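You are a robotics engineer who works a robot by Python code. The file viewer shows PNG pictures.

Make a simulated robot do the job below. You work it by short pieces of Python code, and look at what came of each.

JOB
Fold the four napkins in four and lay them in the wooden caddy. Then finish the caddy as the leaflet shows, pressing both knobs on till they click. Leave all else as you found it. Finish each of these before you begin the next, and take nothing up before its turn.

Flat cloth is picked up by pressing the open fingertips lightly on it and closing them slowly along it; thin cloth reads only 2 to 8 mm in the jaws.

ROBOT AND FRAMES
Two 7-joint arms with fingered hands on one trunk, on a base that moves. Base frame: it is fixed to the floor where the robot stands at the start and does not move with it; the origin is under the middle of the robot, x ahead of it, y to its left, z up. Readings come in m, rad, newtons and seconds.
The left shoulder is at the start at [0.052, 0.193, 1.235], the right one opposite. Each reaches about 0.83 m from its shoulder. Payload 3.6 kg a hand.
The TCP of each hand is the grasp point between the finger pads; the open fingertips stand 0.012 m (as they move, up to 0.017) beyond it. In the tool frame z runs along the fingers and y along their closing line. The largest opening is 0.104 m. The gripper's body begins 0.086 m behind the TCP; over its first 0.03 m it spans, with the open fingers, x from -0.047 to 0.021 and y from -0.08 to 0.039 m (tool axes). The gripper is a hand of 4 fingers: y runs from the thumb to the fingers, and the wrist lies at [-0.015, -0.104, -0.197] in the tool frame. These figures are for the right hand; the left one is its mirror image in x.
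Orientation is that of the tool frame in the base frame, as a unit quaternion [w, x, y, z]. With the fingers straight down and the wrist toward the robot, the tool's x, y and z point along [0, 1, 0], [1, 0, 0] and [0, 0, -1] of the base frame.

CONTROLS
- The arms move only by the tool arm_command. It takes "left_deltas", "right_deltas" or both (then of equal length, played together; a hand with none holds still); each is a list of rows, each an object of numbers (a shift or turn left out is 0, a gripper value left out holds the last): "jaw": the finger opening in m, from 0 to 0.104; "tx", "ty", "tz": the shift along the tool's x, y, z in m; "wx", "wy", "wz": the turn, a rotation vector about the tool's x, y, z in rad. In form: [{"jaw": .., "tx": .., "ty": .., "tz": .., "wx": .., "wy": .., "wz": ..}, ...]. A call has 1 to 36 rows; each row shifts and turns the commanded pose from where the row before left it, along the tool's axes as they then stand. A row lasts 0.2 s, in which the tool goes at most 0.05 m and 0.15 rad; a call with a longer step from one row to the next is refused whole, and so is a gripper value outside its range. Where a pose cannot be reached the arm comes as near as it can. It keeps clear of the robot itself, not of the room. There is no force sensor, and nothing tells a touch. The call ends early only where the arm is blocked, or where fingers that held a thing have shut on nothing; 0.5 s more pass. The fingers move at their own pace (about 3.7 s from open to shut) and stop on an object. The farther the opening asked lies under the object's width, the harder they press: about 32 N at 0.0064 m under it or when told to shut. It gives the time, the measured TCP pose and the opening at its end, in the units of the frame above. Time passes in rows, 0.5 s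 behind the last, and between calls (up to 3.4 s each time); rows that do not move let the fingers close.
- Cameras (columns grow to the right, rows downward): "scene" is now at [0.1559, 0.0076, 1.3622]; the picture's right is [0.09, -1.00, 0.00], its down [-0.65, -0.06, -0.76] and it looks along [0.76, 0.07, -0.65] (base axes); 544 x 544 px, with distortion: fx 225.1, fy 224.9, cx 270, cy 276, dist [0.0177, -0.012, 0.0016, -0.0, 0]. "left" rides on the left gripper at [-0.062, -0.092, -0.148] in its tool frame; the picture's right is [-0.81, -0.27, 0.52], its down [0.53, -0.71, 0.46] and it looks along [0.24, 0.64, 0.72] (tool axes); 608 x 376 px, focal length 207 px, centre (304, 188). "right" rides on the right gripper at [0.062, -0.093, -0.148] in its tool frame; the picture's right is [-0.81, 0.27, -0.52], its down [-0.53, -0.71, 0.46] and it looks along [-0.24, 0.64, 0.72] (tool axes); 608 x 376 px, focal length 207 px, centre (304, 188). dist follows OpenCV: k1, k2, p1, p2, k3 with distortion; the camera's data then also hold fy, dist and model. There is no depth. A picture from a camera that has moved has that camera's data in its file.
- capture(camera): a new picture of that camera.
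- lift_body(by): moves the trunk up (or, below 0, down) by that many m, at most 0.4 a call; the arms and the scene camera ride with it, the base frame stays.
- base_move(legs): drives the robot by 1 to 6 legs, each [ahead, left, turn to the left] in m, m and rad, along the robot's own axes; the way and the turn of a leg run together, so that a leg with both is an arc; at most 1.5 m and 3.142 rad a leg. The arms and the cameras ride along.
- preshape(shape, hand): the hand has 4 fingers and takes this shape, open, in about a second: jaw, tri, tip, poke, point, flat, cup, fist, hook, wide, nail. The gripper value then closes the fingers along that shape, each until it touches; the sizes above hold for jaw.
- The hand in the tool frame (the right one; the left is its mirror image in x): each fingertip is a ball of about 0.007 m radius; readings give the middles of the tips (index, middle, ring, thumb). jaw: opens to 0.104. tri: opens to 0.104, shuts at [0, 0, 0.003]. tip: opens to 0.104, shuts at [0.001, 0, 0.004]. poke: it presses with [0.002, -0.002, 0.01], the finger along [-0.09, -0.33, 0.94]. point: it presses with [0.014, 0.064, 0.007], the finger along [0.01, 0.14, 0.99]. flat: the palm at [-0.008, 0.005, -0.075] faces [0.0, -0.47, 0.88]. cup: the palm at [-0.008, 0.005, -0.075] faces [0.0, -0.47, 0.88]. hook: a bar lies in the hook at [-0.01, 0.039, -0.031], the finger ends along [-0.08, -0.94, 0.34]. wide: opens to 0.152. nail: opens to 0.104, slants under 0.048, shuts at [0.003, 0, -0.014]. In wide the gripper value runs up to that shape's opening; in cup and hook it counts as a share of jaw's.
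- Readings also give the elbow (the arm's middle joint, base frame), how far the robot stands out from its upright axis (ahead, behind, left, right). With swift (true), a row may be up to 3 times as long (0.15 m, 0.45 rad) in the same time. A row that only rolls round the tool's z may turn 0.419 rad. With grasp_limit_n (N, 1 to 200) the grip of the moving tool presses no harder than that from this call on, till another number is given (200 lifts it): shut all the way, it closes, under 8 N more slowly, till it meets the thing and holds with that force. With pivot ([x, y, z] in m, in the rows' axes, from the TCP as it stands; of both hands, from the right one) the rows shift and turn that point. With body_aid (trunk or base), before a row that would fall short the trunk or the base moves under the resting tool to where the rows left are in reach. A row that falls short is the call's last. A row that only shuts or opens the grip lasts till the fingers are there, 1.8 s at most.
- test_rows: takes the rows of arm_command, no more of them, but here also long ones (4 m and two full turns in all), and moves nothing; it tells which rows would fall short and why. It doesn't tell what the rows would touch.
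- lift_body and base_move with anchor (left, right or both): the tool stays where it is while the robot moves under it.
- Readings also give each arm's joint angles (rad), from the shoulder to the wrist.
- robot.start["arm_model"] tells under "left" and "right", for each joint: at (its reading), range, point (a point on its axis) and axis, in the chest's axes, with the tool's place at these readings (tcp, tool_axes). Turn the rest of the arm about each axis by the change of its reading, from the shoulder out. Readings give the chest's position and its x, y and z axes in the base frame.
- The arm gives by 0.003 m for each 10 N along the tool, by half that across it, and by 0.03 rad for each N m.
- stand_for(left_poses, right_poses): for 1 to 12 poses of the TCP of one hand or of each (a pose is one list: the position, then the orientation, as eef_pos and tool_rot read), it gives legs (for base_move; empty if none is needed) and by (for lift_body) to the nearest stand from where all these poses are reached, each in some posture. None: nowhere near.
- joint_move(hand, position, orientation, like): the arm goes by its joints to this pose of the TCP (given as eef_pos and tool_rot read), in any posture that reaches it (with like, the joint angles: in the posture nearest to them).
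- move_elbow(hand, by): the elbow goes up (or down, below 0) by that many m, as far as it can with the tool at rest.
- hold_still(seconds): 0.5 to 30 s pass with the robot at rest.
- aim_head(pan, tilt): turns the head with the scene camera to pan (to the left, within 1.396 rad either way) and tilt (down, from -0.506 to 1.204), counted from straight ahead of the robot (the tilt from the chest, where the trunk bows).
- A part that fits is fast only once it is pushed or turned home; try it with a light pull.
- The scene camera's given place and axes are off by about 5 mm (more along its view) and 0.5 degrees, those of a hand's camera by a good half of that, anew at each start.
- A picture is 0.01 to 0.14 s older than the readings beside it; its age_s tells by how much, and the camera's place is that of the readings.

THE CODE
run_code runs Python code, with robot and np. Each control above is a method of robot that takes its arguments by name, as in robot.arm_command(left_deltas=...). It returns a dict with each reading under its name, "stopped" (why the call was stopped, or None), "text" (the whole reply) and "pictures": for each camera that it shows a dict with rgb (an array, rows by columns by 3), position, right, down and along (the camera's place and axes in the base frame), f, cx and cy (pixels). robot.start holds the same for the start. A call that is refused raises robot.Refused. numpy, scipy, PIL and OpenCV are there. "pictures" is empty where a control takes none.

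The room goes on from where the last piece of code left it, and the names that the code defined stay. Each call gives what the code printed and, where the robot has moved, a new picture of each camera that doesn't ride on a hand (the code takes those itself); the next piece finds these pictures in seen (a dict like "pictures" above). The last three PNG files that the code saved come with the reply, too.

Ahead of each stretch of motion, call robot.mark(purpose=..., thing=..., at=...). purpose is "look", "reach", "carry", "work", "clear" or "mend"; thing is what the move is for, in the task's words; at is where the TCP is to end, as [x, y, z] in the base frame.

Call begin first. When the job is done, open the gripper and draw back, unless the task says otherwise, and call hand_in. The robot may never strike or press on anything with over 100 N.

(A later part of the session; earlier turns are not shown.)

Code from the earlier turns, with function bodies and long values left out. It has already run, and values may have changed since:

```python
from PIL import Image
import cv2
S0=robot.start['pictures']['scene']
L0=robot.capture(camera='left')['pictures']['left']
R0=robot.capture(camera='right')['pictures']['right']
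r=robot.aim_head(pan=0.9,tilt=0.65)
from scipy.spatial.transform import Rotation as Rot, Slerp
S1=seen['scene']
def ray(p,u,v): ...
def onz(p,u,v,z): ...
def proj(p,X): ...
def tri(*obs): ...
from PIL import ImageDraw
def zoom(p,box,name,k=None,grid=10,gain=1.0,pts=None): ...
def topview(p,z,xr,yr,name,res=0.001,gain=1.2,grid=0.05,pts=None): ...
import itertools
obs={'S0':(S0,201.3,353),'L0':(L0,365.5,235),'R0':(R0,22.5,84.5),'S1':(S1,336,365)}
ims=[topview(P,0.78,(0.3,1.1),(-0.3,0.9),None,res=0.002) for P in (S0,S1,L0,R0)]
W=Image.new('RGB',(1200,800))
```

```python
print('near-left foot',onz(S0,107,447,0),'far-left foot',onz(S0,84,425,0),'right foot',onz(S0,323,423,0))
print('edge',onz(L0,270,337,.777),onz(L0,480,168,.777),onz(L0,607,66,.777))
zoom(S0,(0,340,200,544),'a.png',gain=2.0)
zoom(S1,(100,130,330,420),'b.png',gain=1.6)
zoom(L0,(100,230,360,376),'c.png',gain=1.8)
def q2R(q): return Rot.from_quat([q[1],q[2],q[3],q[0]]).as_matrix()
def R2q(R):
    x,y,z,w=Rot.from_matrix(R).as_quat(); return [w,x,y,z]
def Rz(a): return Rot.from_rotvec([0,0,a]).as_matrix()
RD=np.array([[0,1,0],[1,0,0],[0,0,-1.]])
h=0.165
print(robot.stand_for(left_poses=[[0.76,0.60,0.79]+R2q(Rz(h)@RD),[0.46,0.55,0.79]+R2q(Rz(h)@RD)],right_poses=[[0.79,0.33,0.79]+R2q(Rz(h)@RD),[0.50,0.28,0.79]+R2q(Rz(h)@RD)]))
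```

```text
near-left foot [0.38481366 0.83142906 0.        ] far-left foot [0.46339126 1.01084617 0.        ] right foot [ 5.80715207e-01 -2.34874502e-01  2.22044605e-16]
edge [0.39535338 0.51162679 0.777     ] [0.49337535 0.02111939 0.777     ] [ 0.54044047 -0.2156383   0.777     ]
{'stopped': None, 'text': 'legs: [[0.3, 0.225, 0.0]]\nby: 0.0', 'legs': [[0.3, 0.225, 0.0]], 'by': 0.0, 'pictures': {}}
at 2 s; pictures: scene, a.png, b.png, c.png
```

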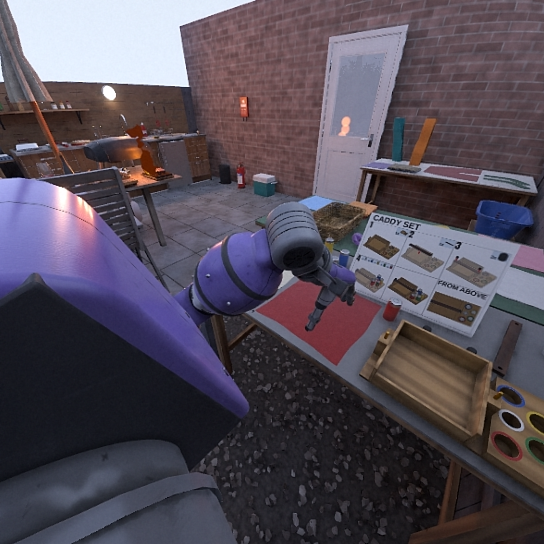

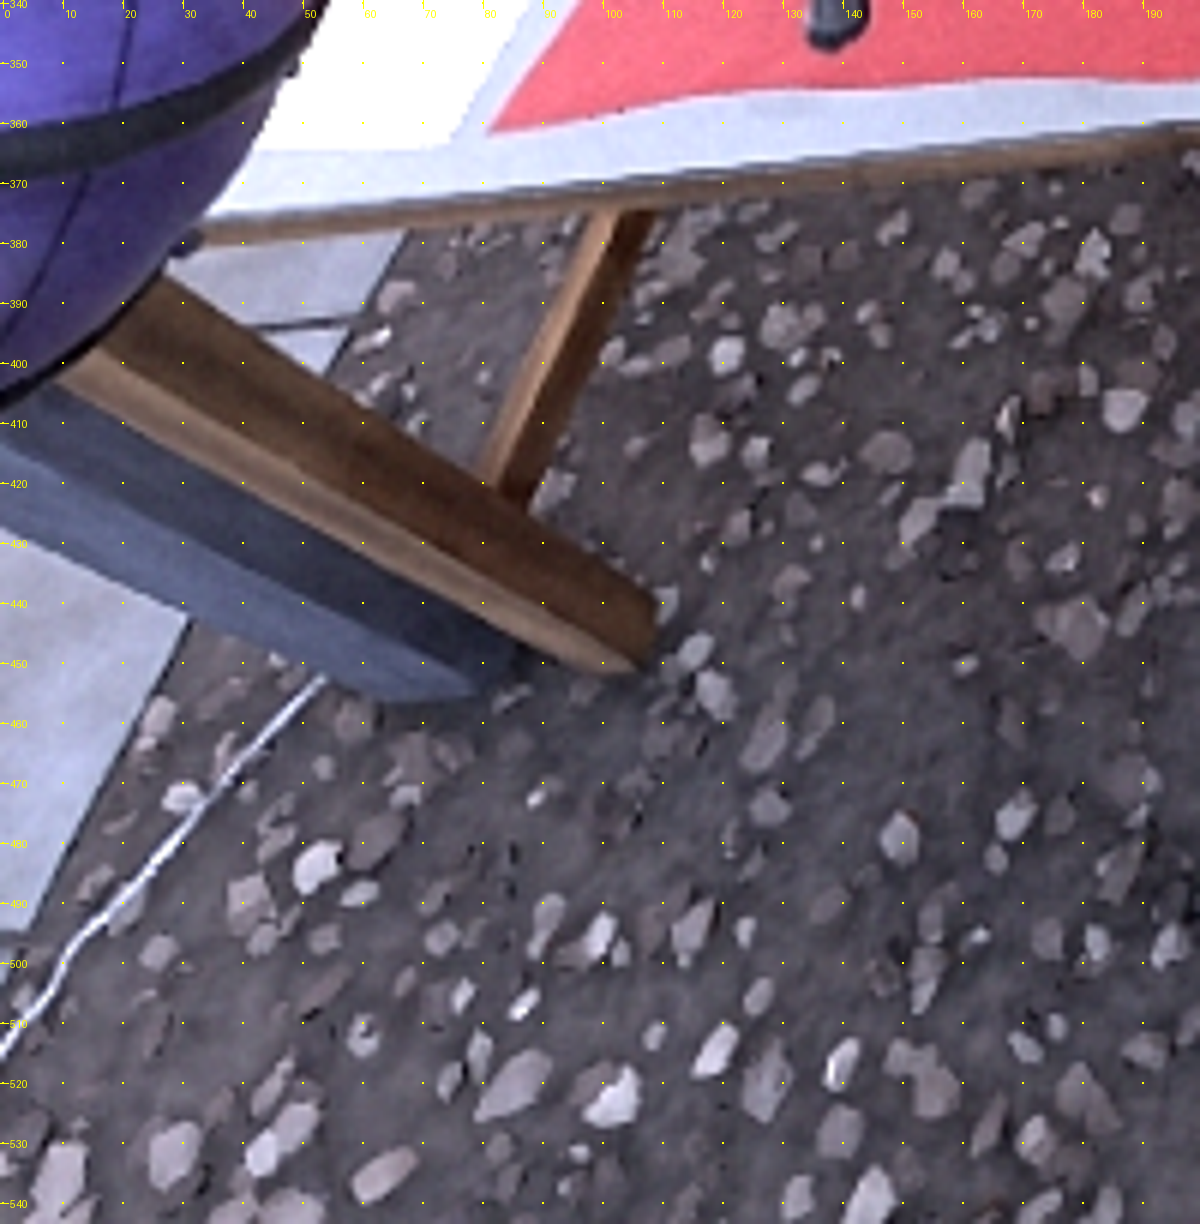

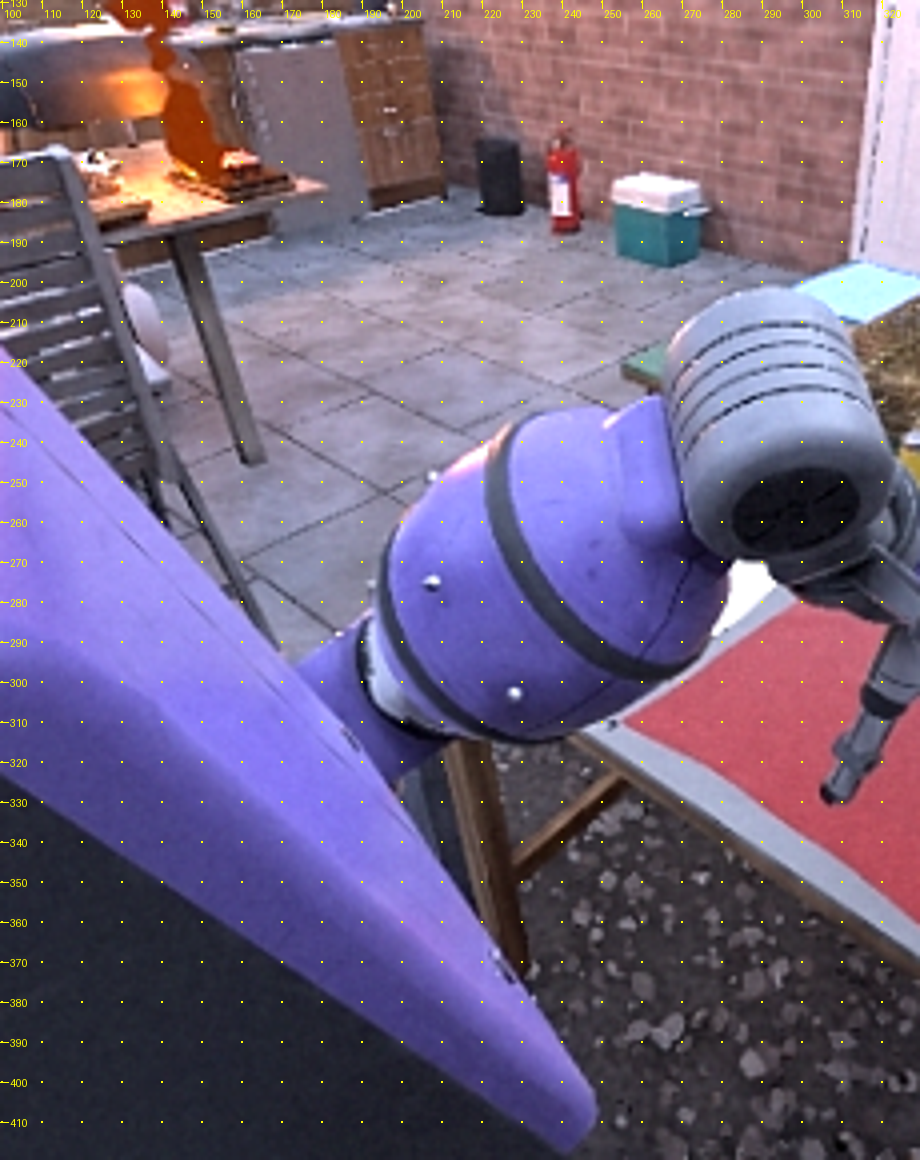

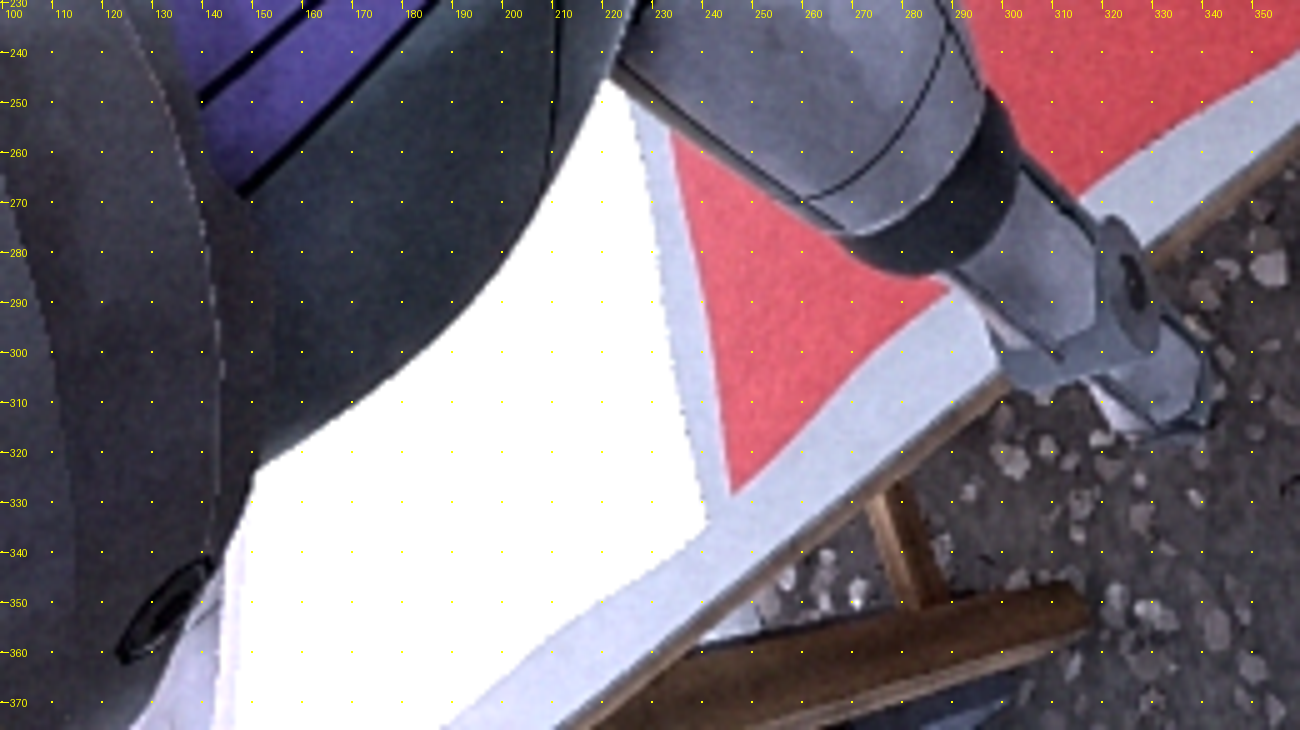

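```python
from scipy.optimize import least_squares
AM=robot.start['arm_model']
def rodr(a,t):
    a=np.array(a)/np.linalg.norm(a);K=np.array([[0,-a[2],a[1]],[a[2],0,-a[0]],[-a[1],a[0],0]])
    return np.eye(3)+np.sin(t)*K+(1-np.cos(t))*K@K
def fk(hand,q,allp=False):
    m=AM[hand];R=np.eye(3);t=np.zeros(3);P=[]
    for i in range(7):
        p=np.array(m['point'][i]);P.append(R@p+t)
        Ri=rodr(m['axis'][i],q[i]-m['at'][i]); t=t+R@(p-Ri@p); R=R@Ri
    out=(R@np.array(m['tcp'])+t, R@np.array(m['tool_axes']).T)
    return out+(np.array(P),) if allp else out
st=robot.start
C0=np.array(st['chest position']);CA0=np.array(st['chest axes']).T
for hnd in('left','right'):
    p,R=fk(hnd,st[hnd+'_joint angles']); print(C0+CA0@p,(CA0@R).round(3))
def ik(hand,p,R,q0=None,C=C0,CA=CA0):
    m=AM[hand];rg=np.array(m['range']);q0=np.array(m['at'] if q0 is None else q0)
    pc=CA.T@(np.array(p)-C);Rc=CA.T@R
    def f(q):
        a,b=fk(hand,q);return np.r_[a-pc,0.2*Rot.from_matrix(b@Rc.T).as_rotvec(),0.0005*(q-q0)]
    s=least_squares(f,np.clip(q0,rg[:,0]+.02,rg[:,1]-.02),bounds=(rg[:,0]+.01,rg[:,1]-.01),max_nfev=60)
    return s.x,np.linalg.norm(s.fun[:6])
for y in (0.0,-0.15,-0.3):
  print('y',y,[(x,round(ik('right',[x,y,0.79],RD)[1],3)) for x in (0.25,0.3,0.35,0.5,0.55,0.6,0.65,0.7,0.75)])
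```

```text
[0.41376024 0.26033781 1.02730241] [[ 0.     1.    -0.   ]
 [ 1.    -0.    -0.001]
 [-0.001 -0.    -1.   ]]
[ 0.39804468 -0.13414388  0.97074556] [[-0.     1.    -0.001]
 [ 1.     0.    -0.   ]
 [-0.    -0.001 -1.   ]]
y 0.0 [(0.25, np.float64(0.0)), (0.3, np.float64(0.0)), (0.35, np.float64(0.0)), (0.5, np.float64(0.0)), (0.55, np.float64(0.0)), (0.6, np.float64(0.0)), (0.65, np.float64(0.0)), (0.7, np.float64(0.017)), (0.75, np.float64(0.054))]
y -0.15 [(0.25, np.float64(0.0)), (0.3, np.float64(0.0)), (0.35, np.float64(0.0)), (0.5, np.float64(0.0)), (0.55, np.float64(0.0)), (0.6, np.float64(0.0)), (0.65, np.float64(0.0)), (0.7, np.float64(0.0)), (0.75, np.float64(0.034))]
y -0.3 [(0.25, np.float64(0.0)), (0.3, np.float64(0.0)), (0.35, np.float64(0.0)), (0.5, np.float64(0.0)), (0.55, np.float64(0.0)), (0.6, np.float64(0.0)), (0.65, np.float64(0.0)), (0.7, np.float64(0.005)), (0.75, np.float64(0.043))]
at 2 s; pictures: none, as the robot has not moved
```

```python
H=0.195
TR=Rz(H)
def W(u,v,z=0.): return TR@np.array([u,v,z])
def T(p): return TR.T@np.array(p)
last=r
def drive_leg(u,v,head=None,pose=None):
    x,y,th=last['robot x, y, heading'] if pose is None else pose
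    head=H if head is None else head
    d=Rz(th).T@(W(u,v)-np.array([x,y,0]));dt=head-th
    V=np.eye(2) if abs(dt)<1e-6 else np.array([[np.sin(dt),-(1-np.cos(dt))],[1-np.cos(dt),np.sin(dt)]])/dt
    a=np.linalg.solve(V,d[:2]);return [float(a[0]),float(a[1]),float(dt)]
robot.mark(purpose='reach',thing='red napkin',at=[0.46,0.67,1.03])
leg=drive_leg(0.165,0.31);print(leg)
last=robot.base_move(legs=[leg]);print(last['stopped'],last['robot x, y, heading'],W(0.165,0.31))
last=robot.aim_head(pan=0.2,tilt=0.85)
print(last['text'])
L1=robot.capture(camera='left')['pictures']['left']
R1=robot.capture(camera='right')['pictures']['right']
Image.fromarray(np.vstack([L1['rgb'],R1['rgb']])).resize((1216,1504),Image.LANCZOS).save('a.png')
```

```text
[0.13177190145852835, 0.325135748408479, 0.193]
None [0.1017, 0.3259, 0.19] [0.10180524 0.33609626 0.        ]
t: 6.6
left_eef_pos: [0.458, 0.6629, 1.0274]
left_tool_rot: [0.0, 0.636, 0.772, 0.0]
left_width: 0.1037
left_shape: jaw
left_fingertips: [[-0.0065, 0.0569, 0.0034], [0.0112, 0.0597, 0.0044], [0.028, 0.0595, -0.0001], [0.0, -0.0589, 0.0022]]
left_joint angles: [0.665, 0.827, -0.021, 2.409, 0.777, -1.801, 0.611]
left_elbow: [0.159, 0.77, 1.041]
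right_eef_pos: [0.5174, 0.2725, 0.9713]
right_tool_rot: [0.0, 0.637, 0.771, 0.0]
right_width: 0.1037
right_shape: jaw
right_fingertips: [[0.006, 0.0578, 0.0027], [-0.0115, 0.059, 0.0048], [-0.0287, 0.0588, -0.0002], [0.0001, -0.0589, 0.0024]]
right_joint angles: [0.581, 0.178, -0.276, 2.468, 0.042, -1.997, 0.342]
right_elbow: [0.287, 0.12, 0.939]
trunk travel left (down, up): [-0.463, 0.074]
robot x, y, heading: [0.1018, 0.3262, 0.19]
stands out: [0.49, 0.26, 0.5, 0.3]
chest position: [0.1341, 0.335, 1.2423]
chest axes: [[0.9133, 0.1763, -0.367], [-0.1896, 0.9819, 0.0], [0.3604, 0.0696, 0.9302]]
head pan, tilt: [0.199, 0.852]
at 7 s; pictures: scene, a.png
```

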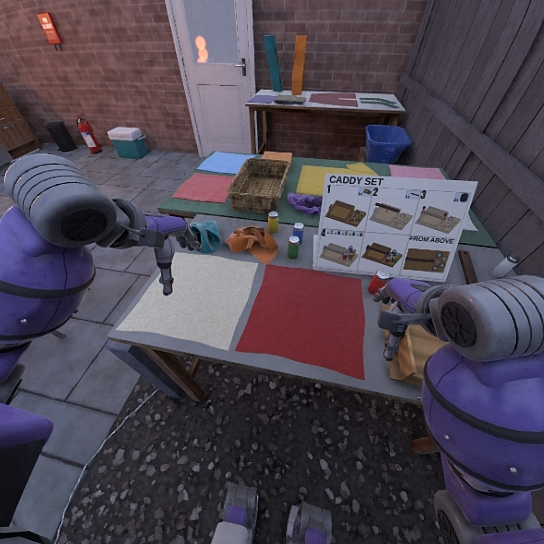

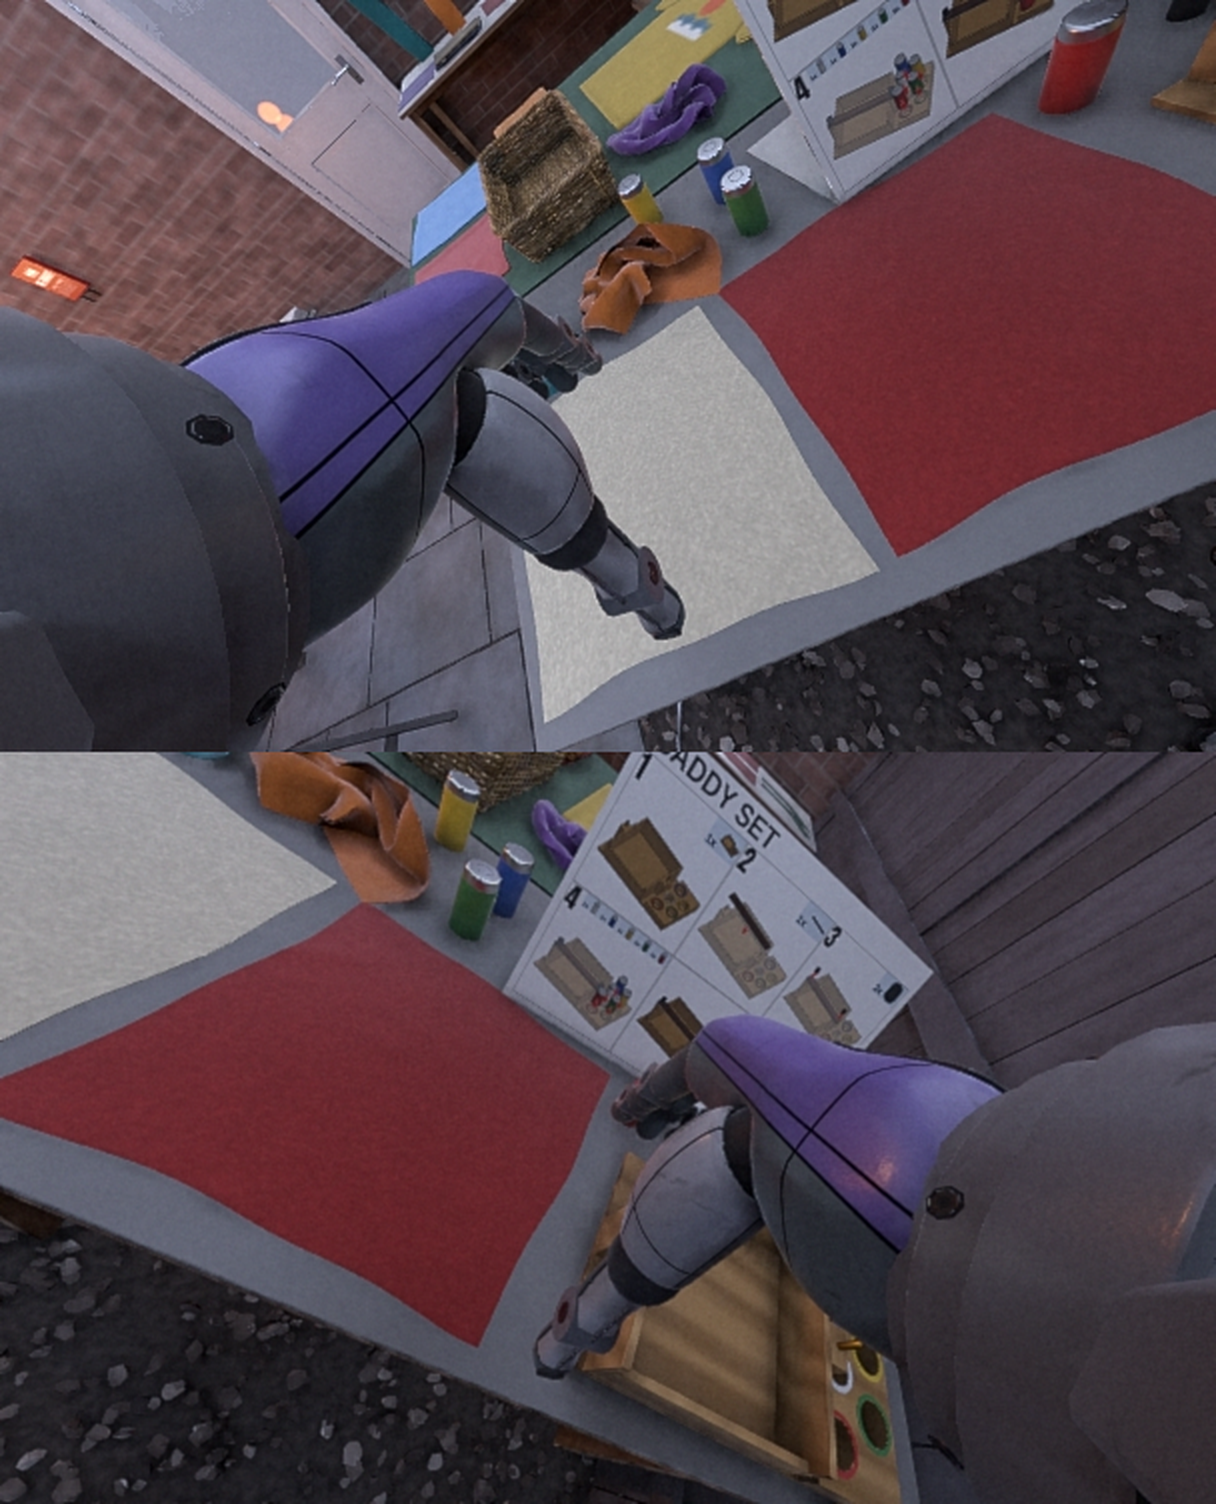

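```python
S2=seen['scene']
def patches(lst,name,rad=10,k=12,gain=1.4,cols=5):
    n=len(lst);rows=-(-n//cols);sz=(2*rad+1)*k
    Wd=Image.new('RGB',(cols*(sz+4),rows*(sz+4)))
    for i,(lab,p,u,v) in enumerate(lst):
        ui,vi=int(round(u)),int(round(v))
        a=np.clip(p['rgb'].astype(float)*gain,0,255).astype(np.uint8)
        im=Image.fromarray(a).crop((ui-rad,vi-rad,ui+rad+1,vi+rad+1)).resize((sz,sz),Image.BICUBIC)
        d=ImageDraw.Draw(im);X=(u-ui+rad+.5)*k;Y=(v-vi+rad+.5)*k
        d.line([X-8,Y,X+8,Y],fill=(0,255,255));d.line([X,Y-8,X,Y+8],fill=(0,255,255));d.text((2,2),'%s %.1f,%.1f'%(lab,u,v),fill=(255,255,0))
        Wd.paste(im,((i%cols)*(sz+4),(i//cols)*(sz+4)))
    Wd.save(name)
PIC=dict(S0=S0,S1=S1,S2=S2,L0=L0,L1=L1,R0=R0,R1=R1)
OB={'rFR':dict(S0=(201.3,353),L0=(365.5,235),R0=(22.5,84.5),S1=(336,365),S2=(364.5,380),R1=(239,297)),
'rFL':dict(S0=(81,361.5),L0=(246,328.5),S1=(255,309.5),S2=(235,350.5),L1=(449,278)),
'rBR':dict(S0=(215,278.5),L0=(300.5,150.5),S1=(381,306.5),S2=(364,280),L1=(497,56.5),R1=(304.5,162)),
'rBL':dict(S2=(266,263.5),L1=(360,145),R1=(180.5,75.5)),
'wFR':dict(S0=(74.5,363),L0=(241,335),S2=(229,349.5),L1=(439.5,285)),
'wBR':dict(S2=(259,262),L1=(349,153),R1=(168,65)),
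'wFL':dict(S2=(114.5,329),L1=(272.5,361)),
'leafBL':dict(S0=(174,278.5),S2=(319,270),L1=(419,101),R1=(251,120)),
'leafTL':dict(S0=(160.5,198),S2=(324,173),L0=(175.5,107.5)),
'leafTR':dict(S0=(275,191),S2=(477.5,181),R1=(466.5,110)),
}
patches([(k+' '+c,PIC[c],*uv) for k in OB for c,uv in OB[k].items()][:20],'a.png')
patches([(k+' '+c,PIC[c],*uv) for k in OB for c,uv in OB[k].items()][20:],'b.png')
zoom(S2,(100,190,400,400),'c.png',grid=20)
```

```text
at 7 s; pictures: a.png, b.png, c.png
```

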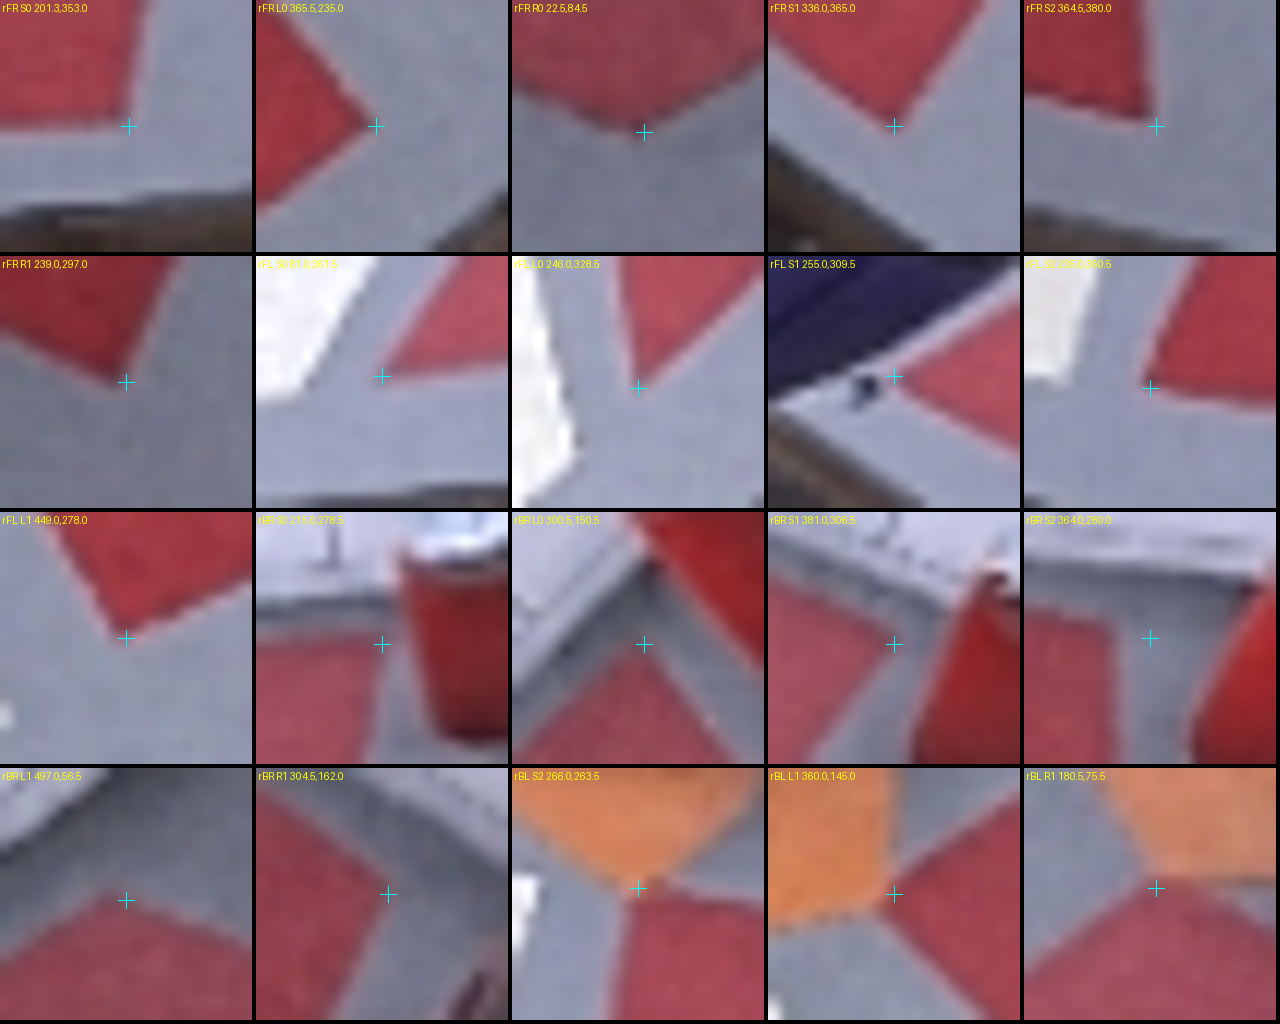

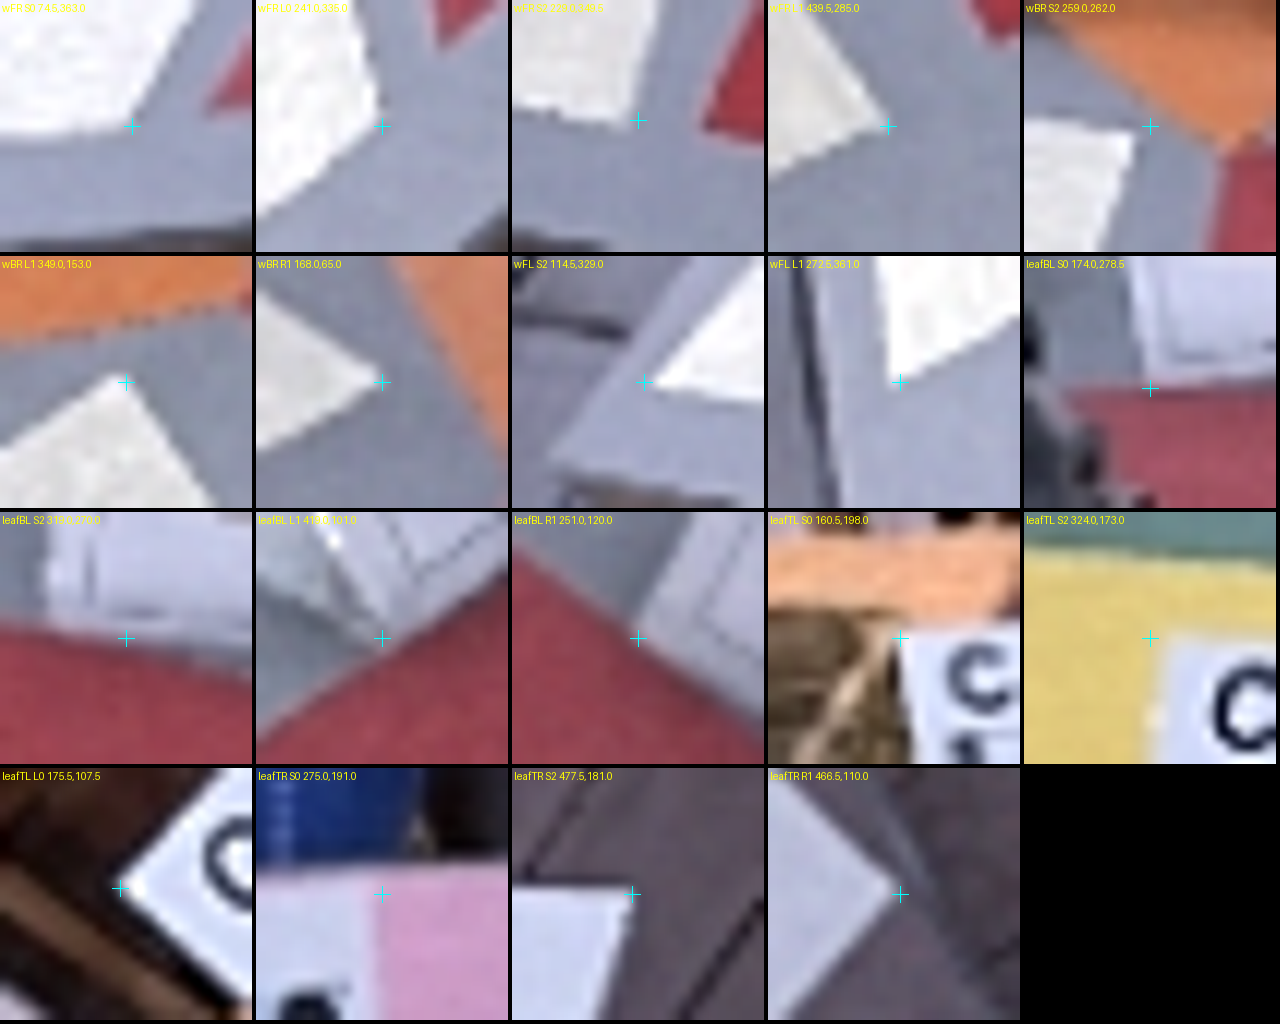

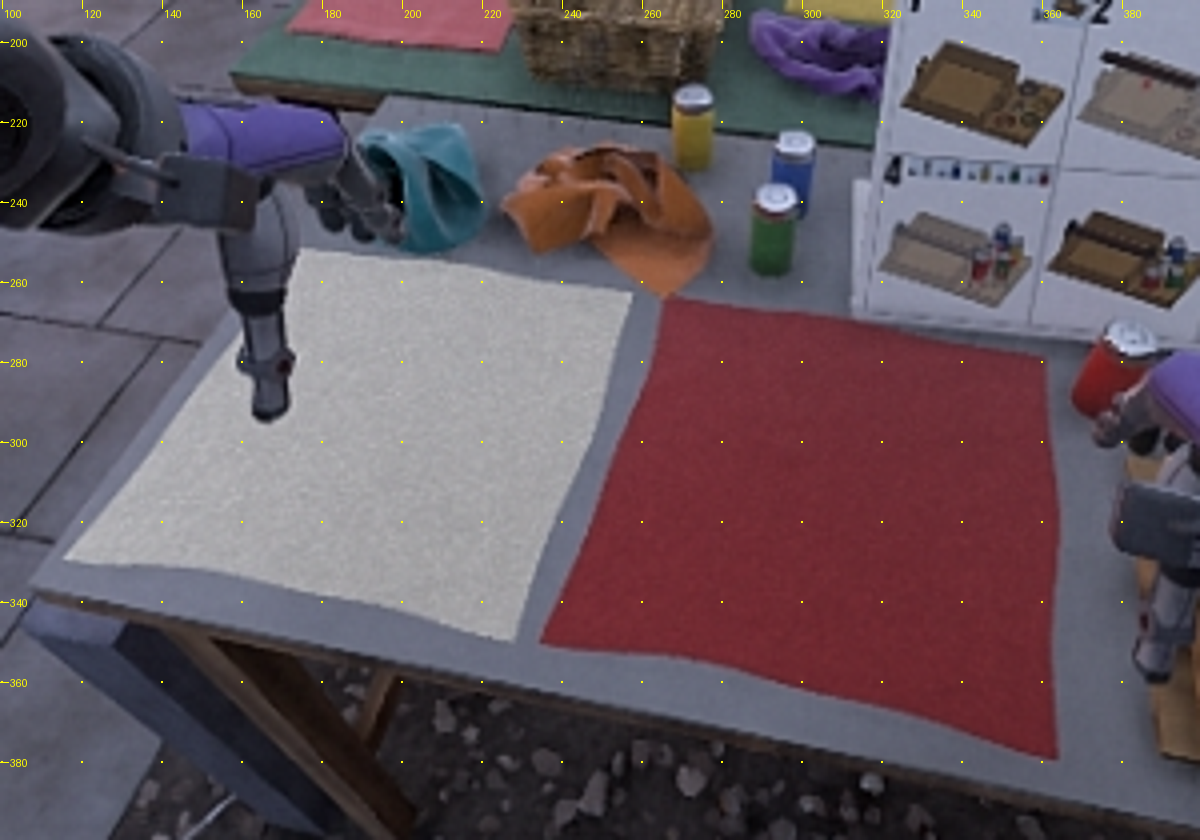

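```python
OB['rFR'].update(S2=(364.0,379.7),R0=(22.2,84.7),R1=(238.6,297.5),L0=(365.3,235))
OB['rFL'].update(S2=(234.4,350.4),L1=(448.7,278.5),L0=(246.1,328.8),S0=(80.7,361.6))
OB['rBR'].update(S0=(215.3,277.5),L0=(300.4,150.2),S1=(381.2,305.9),S2=(361,278.7),L1=(496.5,55.5),R1=(304.7,161.3))
OB['rBL'].update(S2=(265.6,263),L1=(358.5,145.7),R1=(180.6,73.8))
OB['wFR'].update(S0=(74.2,363.3),L0=(241.1,335),S2=(228,350),L1=(439.5,285))
OB['wBR'].update(S2=(257.8,262.6),L1=(348.5,152),R1=(168.2,65))
OB['wFL'].update(S2=(115,329.3),L1=(271.8,361.3))
del OB['leafBL']
OB['leafTL'].update(S0=(160.1,197.7),S2=(325.4,172.7),L0=(175.3,107.5))
OB['leafTR'].update(S0=(274.5,190.8),S2=(477.7,180.6),R1=(466.3,109.6))
CAMK={'S':'scene','L':'left','R':'right'}
def corr(p,e):
    A=np.array([p['right'],p['down'],p['along']]).T
    U,_,Vt=np.linalg.svd(A);A=U@Vt
    A2=A@Rot.from_rotvec(e[3:6]).as_matrix()
    q=dict(p);q['position']=np.array(p['position'])+A@e[:3];q['right'],q['down'],q['along']=A2.T
    return q
def bundle(OB,PIC,flat=(),known={},verbose=True):
    names=list(OB)
    X0=np.array([known[k][0] if k in known else tri(*[(PIC[c],*uv) for c,uv in OB[k].items()])[0] for k in names])
    pn=sorted({c for k in OB for c in OB[k]})
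    def f(x):
        E=x[:18].reshape(3,6);zt=x[18];PE=x[19:19+6*len(pn)].reshape(-1,6);X=x[19+6*len(pn):].reshape(-1,3);r=[]
        cp={c:corr(PIC[c],E['SLR'.index(c[0])]+PE[i]) for i,c in enumerate(pn)}
        for k,Xk in zip(names,X):
            for c,uv in OB[k].items(): r+=list((proj(cp[c],Xk)[0]-uv)/0.4)
            if k in flat: r.append((Xk[2]-zt)/0.0005)
            if k in known: r+=list((Xk-known[k][0])/known[k][1])
        r+=list(E[0]/np.array([.004,.004,.007,.008,.008,.008]))
        for i in(1,2): r+=list(E[i]/np.array([.0025,.0025,.004,.005,.005,.005]))
        r+=list((PE/np.array([.0006]*3+[.0015]*3)).ravel())
        r.append((zt-.777)/.05)
        return np.array(r)
    s=least_squares(f,np.r_[np.zeros(18),.777,np.zeros(6*len(pn)),X0.ravel()],loss='soft_l1',f_scale=2.,x_scale=0.01)
    cov=np.linalg.inv(s.jac.T@s.jac);sd=np.sqrt(np.diag(cov))
    E=s.x[:18].reshape(3,6);X=s.x[19+6*len(pn):].reshape(-1,3)
    if verbose:
        print('cost',s.cost,len(s.fun),'zt',s.x[18],sd[18]);print(E.round(4));print(sd[:18].reshape(3,6).round(4))
        for k,x in zip(names,X): print(k,T(x).round(4),{c:(proj(corr(PIC[c],E['SLR'.index(c[0])]),x)[0]-uv).round(1).tolist() for c,uv in OB[k].items()})
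    return dict(scene=E[0],left=E[1],right=E[2]),s.x[18],dict(zip(names,X))
FLAT=['rFR','rFL','rBR','rBL','wFR','wBR','wFL']
CE,ZT,XS=bundle(OB,PIC,FLAT)
```

```text
cost 13.219046089486492 138 zt 0.78251750852055 0.002551879629109007
[[-0.0123  0.0006  0.003   0.0034 -0.0075 -0.0029]
 [ 0.001  -0.0012  0.002  -0.0061  0.0008  0.0025]
 [ 0.0007  0.0001 -0.0027 -0.0001 -0.0022  0.0034]]
[[0.0022 0.0025 0.0024 0.0033 0.0026 0.0022]
 [0.0019 0.0018 0.0023 0.0029 0.003  0.0023]
 [0.0019 0.0019 0.0025 0.0039 0.0031 0.0024]]
rFR [0.5211 0.1493 0.7825] {'S0': [-0.1, -0.5], 'L0': [0.3, -0.3], 'R0': [-0.6, 0.2], 'S1': [0.1, 0.1], 'S2': [-0.2, -0.0], 'R1': [0.0, -0.1]}
rFL [0.528  0.4723 0.7825] {'S0': [0.1, -0.0], 'L0': [-0.0, -0.2], 'S1': [-0.1, 0.2], 'S2': [-0.3, -0.1], 'L1': [0.2, 0.2]}
rBR [0.8442 0.1366 0.7826] {'S0': [0.2, 0.2], 'L0': [0.0, 0.1], 'S1': [0.2, -0.2], 'S2': [-0.1, 0.3], 'L1': [-0.2, 0.3], 'R1': [0.4, -0.1]}
rBL [0.8501 0.4595 0.7826] {'S2': [-0.1, 0.9], 'L1': [-0.3, 0.2], 'R1': [0.5, -0.2]}
wFR [0.5251 0.4884 0.7824] {'S0': [-0.2, -0.1], 'L0': [-0.0, -0.6], 'S2': [-0.2, 0.2], 'L1': [0.2, 0.3]}
wBR [0.8506 0.487  0.7825] {'S2': [0.1, 0.1], 'L1': [-0.0, 0.3], 'R1': [0.3, -0.2]}
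wFL [0.5208 0.8127 0.7825] {'S2': [0.1, 0.1], 'L1': [-0.2, 0.4]}
leafTL [1.0002 0.3055 1.0481] {'S0': [-0.2, -0.3], 'S2': [0.0, 0.3], 'L0': [0.2, -0.1]}
leafTR [ 1.0333 -0.1146  1.047 ] {'S0': [-0.3, -0.7], 'S2': [0.1, 0.6], 'R1': [0.0, 0.0]}
at 7 s; pictures: none, as the robot has not moved
```

```python
RAW={}
def cap(cam,name=None):
    p=robot.capture(camera=cam)['pictures'][cam]
    if name: PIC[name]=p
    return corr(p,CE[cam])
def cp(name): return corr(PIC[name],CE[CAMK[name[0]]])
def tv(p,z=None,ur=(0.45,1.15),vr=(-0.45,0.9),name=None,res=0.001,gain=1.2,grid=0.05,pts=None):
    q=dict(p)
    for k in('position','right','down','along'): q[k]=T(p[k])
    return topview(q,ZT if z is None else z,ur,vr,name,res,gain,grid,pts)
def onT(p,u,v,z=None): return T(onz(p,u,v,ZT if z is None else z)).round(4)
tv(cp('S2'),name='a.png');tv(cp('S0'),name='b.png');tv(cp('R1'),ur=(0.45,1.15),vr=(-0.1,0.8),name='c.png',res=0.0007)
print('red shaker',[T(tri((cp('S0'),222.5,269.5),(cp('L0'),302.5,131),(cp('S2'),381.5,274),(cp('L1'),546,9))[0])])
```

```text
red shaker [array([0.80896061, 0.09872151, 0.8511    ])]
at 7 s; pictures: a.png, b.png, c.png
```

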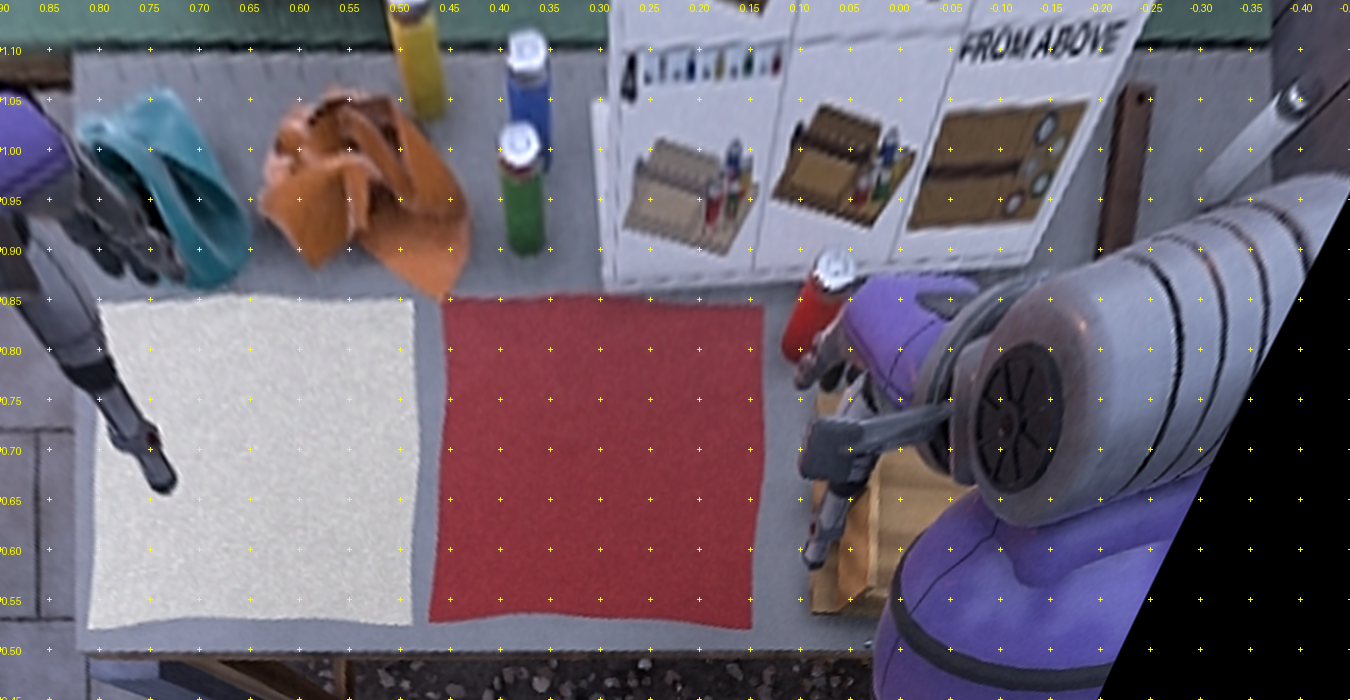

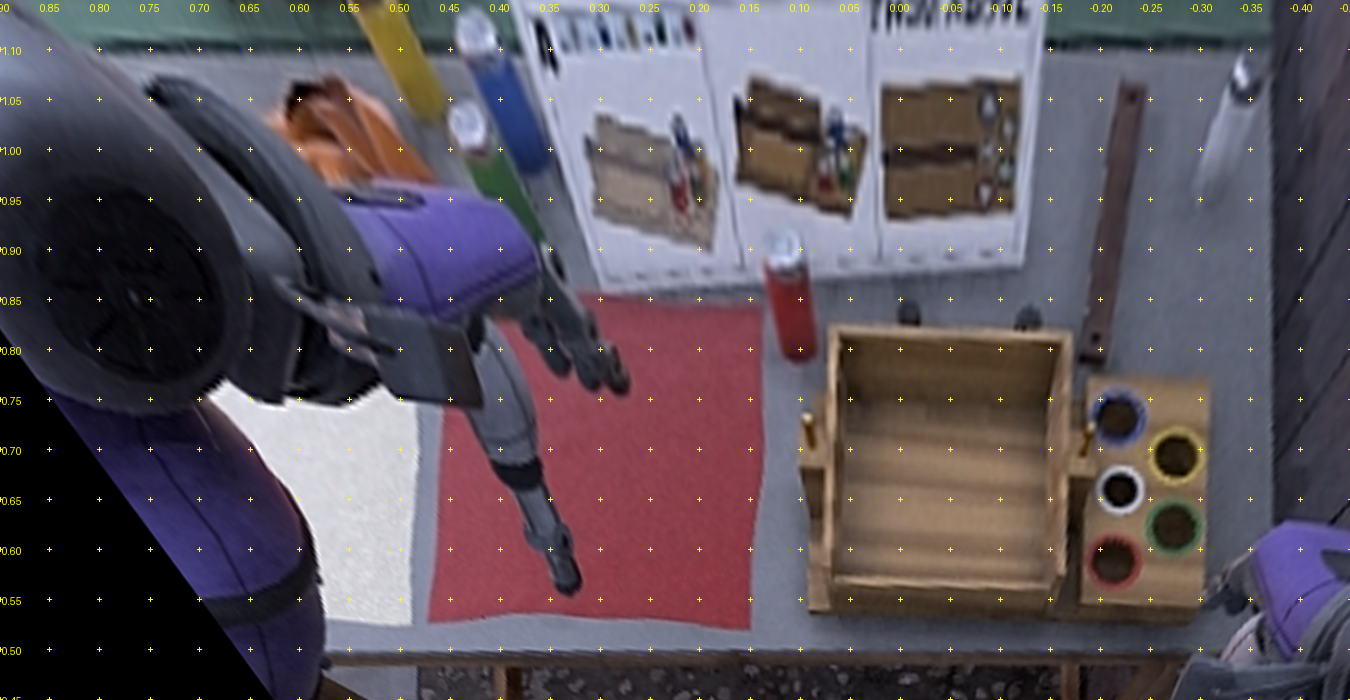

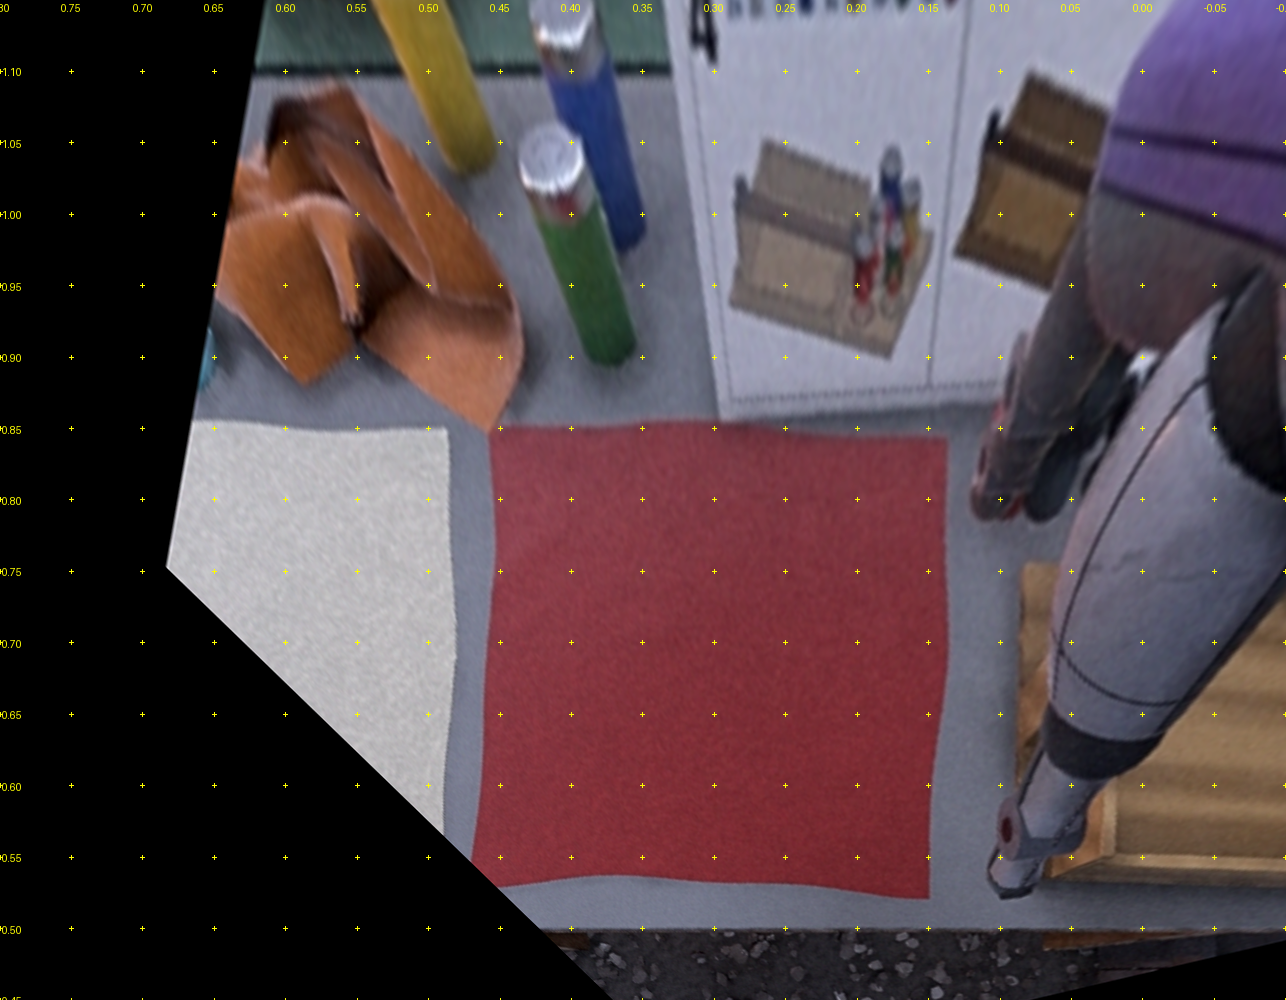

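```python
from scipy.interpolate import PchipInterpolator
def Rx(a): return Rot.from_rotvec([a,0,0]).as_matrix()
def Ry(a): return Rot.from_rotvec([0,a,0]).as_matrix()
def ORI(yaw=0,pitch=0,roll=0):
    # degrees; yaw left, pitch: fingers swing forward (away from wrist side), roll about the hand's closing line
    return TR@Rz(np.radians(yaw))@Ry(-np.radians(pitch))@Rx(np.radians(roll))@RD
def ypr(R):
    M=TR.T@R@RD.T; a=Rot.from_matrix(M).as_euler('ZYX',degrees=True); return np.array([a[0],-a[1],a[2]])
CMD={}
def meas(hand,r=None):
    r=r or last; return np.array(r[hand+'_eef_pos']),q2R(r[hand+'_tool_rot'])
def sync():
    for h in('left','right'):
        p,R=meas(h);CMD[h]=[p,R,last[h+'_width']]
sync()
def cur(h):
    p,R,j=CMD[h]; return np.r_[T(p),ypr(R),j]
def path(h,wps,n=None,step=0.035,rstep=0.11,ease=True,start=None,ts=None):
    # wps: [u,v,z,yaw,pitch,roll,jaw]; None keeps the value before
    P=[cur(h) if start is None else np.array(start,float)]
    for w in wps:
        w=list(w)+[None]*(7-len(w)); P.append(np.array([P[-1][i] if x is None else x for i,x in enumerate(w)],float))
    P=np.array(P)
    d=np.maximum(np.linalg.norm(np.diff(P[:,:3],axis=0),axis=1)/step,np.radians(np.linalg.norm(np.diff(P[:,3:6],axis=0),axis=1))/rstep)
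    d=np.maximum(d,0.05)
    s=np.r_[0,np.cumsum(d)] if ts is None else np.r_[0,ts]
    if n is None: n=int(np.ceil(d.sum()*(1.25 if ease else 1)))+(1 if ease else 0)
    t=np.arange(1,n+1)/n
    if ease:
        a=0.2; t=np.where(t<a,t*t/(2*a),np.where(t>1-a,(1-a)-(1-t)**2/(2*a),t-a/2))/(1-a)
    return PchipInterpolator(s/s[-1],P)(np.clip(t,0,1))
def torows(h,Q,jaw=True):
    p,R,j=CMD[h];rows=[]
    for q in Q:
        p2,R2=W(*q[:3]),ORI(*q[3:6]);t=R.T@(p2-p);w=Rot.from_matrix(R.T@R2).as_rotvec()
        row=dict(tx=float(t[0]),ty=float(t[1]),tz=float(t[2]),wx=float(w[0]),wy=float(w[1]),wz=float(w[2]))
        if abs(q[6]-j)>1e-6: row['jaw']=float(np.clip(q[6],0,0.104 if last[h+'_shape']!='wide' else 0.152))
        rows.append(row);p,R,j=p2,R2,q[6]
    return rows,[p,R,j]
def rep(hs=('left','right')):
    for h in hs:
        p,R=meas(h);print(h,'at',T(p).round(4),ypr(R).round(1),'w',last[h+'_width'],'| err mm',((T(p)-T(CMD[h][0]))*1000).round(1),'tips',np.array(last[h+'_fingertips'])[:,1:].round(4).tolist())
def pad(Q,n): return np.vstack([Q]+[Q[-1:]]*(n-len(Q)))
def run(left=None,right=None,test=False,quiet=False,**kw):
    global last
    Qs={h:np.array(Q) for h,Q in(('left',left),('right',right)) if Q is not None}
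    n=max(len(Q) for Q in Qs.values());Qs={h:pad(Q,n) for h,Q in Qs.items()}
    for i in range(0,n,36):
        args={};new={}
        for h,Q in Qs.items(): args[h+'_deltas'],new[h]=torows(h,Q[i:i+36])
        if test:
            print(robot.test_rows(**args)['text']);return
        last=robot.arm_command(**args,**kw);CMD.update(new)
        if last['stopped']:
            print('STOPPED',last['stopped']);print(last['text'][:600]);rep(Qs);return False
    if not quiet: print('t',last['t']);rep(Qs)
    return True
def both(wl,wr,n=None,**kw):
    if n is None: n=max(len(path('left',wl,**kw)),len(path('right',wr,**kw)))
    return dict(left=path('left',wl,n=n,**kw),right=path('right',wr,n=n,**kw))
def mark(purpose,thing,uvz): robot.mark(purpose=purpose,thing=thing,at=[round(float(x),4) for x in W(*uvz[:3])])
def hands(name='a.png',tag=None,gain=1.3):
    global Lc,Rc
    Lc=cap('left',None if tag is None else 'L'+tag);Rc=cap('right',None if tag is None else 'R'+tag)
    a=np.clip(np.vstack([Lc['rgb'],Rc['rgb']])*gain,0,255).astype(np.uint8)
    Image.fromarray(a).resize((1216,1504),Image.LANCZOS).save(name)
print(cur('left'),cur('right'))
Q=both([[0.74,0.46,0.93,0,0,0,0.06],[0.812,0.422,0.825,0,0,0,0.04]],[[0.72,0.175,0.92,0,0,0,0.06],[0.810,0.170,0.825,0,0,0,0.04]])
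run(**Q,test=True)
mark('reach','red napkin',[0.810,0.170,0.825])
run(**Q)
hands(tag='2')
```

```text
[ 0.57776767  0.56159143  1.0274     -0.13840505 -0.          0.
  0.1037    ] [ 0.56039545  0.16708068  0.9713     -0.29969437 -0.          0.
  0.1037    ]
every row is in reach
left fingertips at the last pose, as now bent (base frame): [[0.773, 0.576, 0.822], [0.77, 0.593, 0.821], [0.768, 0.61, 0.825], [0.657, 0.56, 0.823]]
right fingertips at the last pose, as now bent (base frame): [[0.818, 0.341, 0.822], [0.822, 0.324, 0.821], [0.825, 0.307, 0.825], [0.704, 0.312, 0.823]]
t 9.8
left at [0.8118 0.4222 0.8253] [-0.3 -0.   0. ] w 0.0385 | err mm [-0.2  0.2  0.3] tips [[0.0256, 0.0037], [0.0272, 0.0035], [0.0282, 0.0004], [-0.0272, 0.003]]
right at [0.8108 0.1698 0.825 ] [-0.1 -0.   0. ] w 0.0414 | err mm [ 0.8 -0.2  0. ] tips [[0.0271, 0.004], [0.0265, 0.0041], [0.0286, -0.0003], [-0.0276, 0.0026]]
at 10 s; pictures: scene, a.png
```

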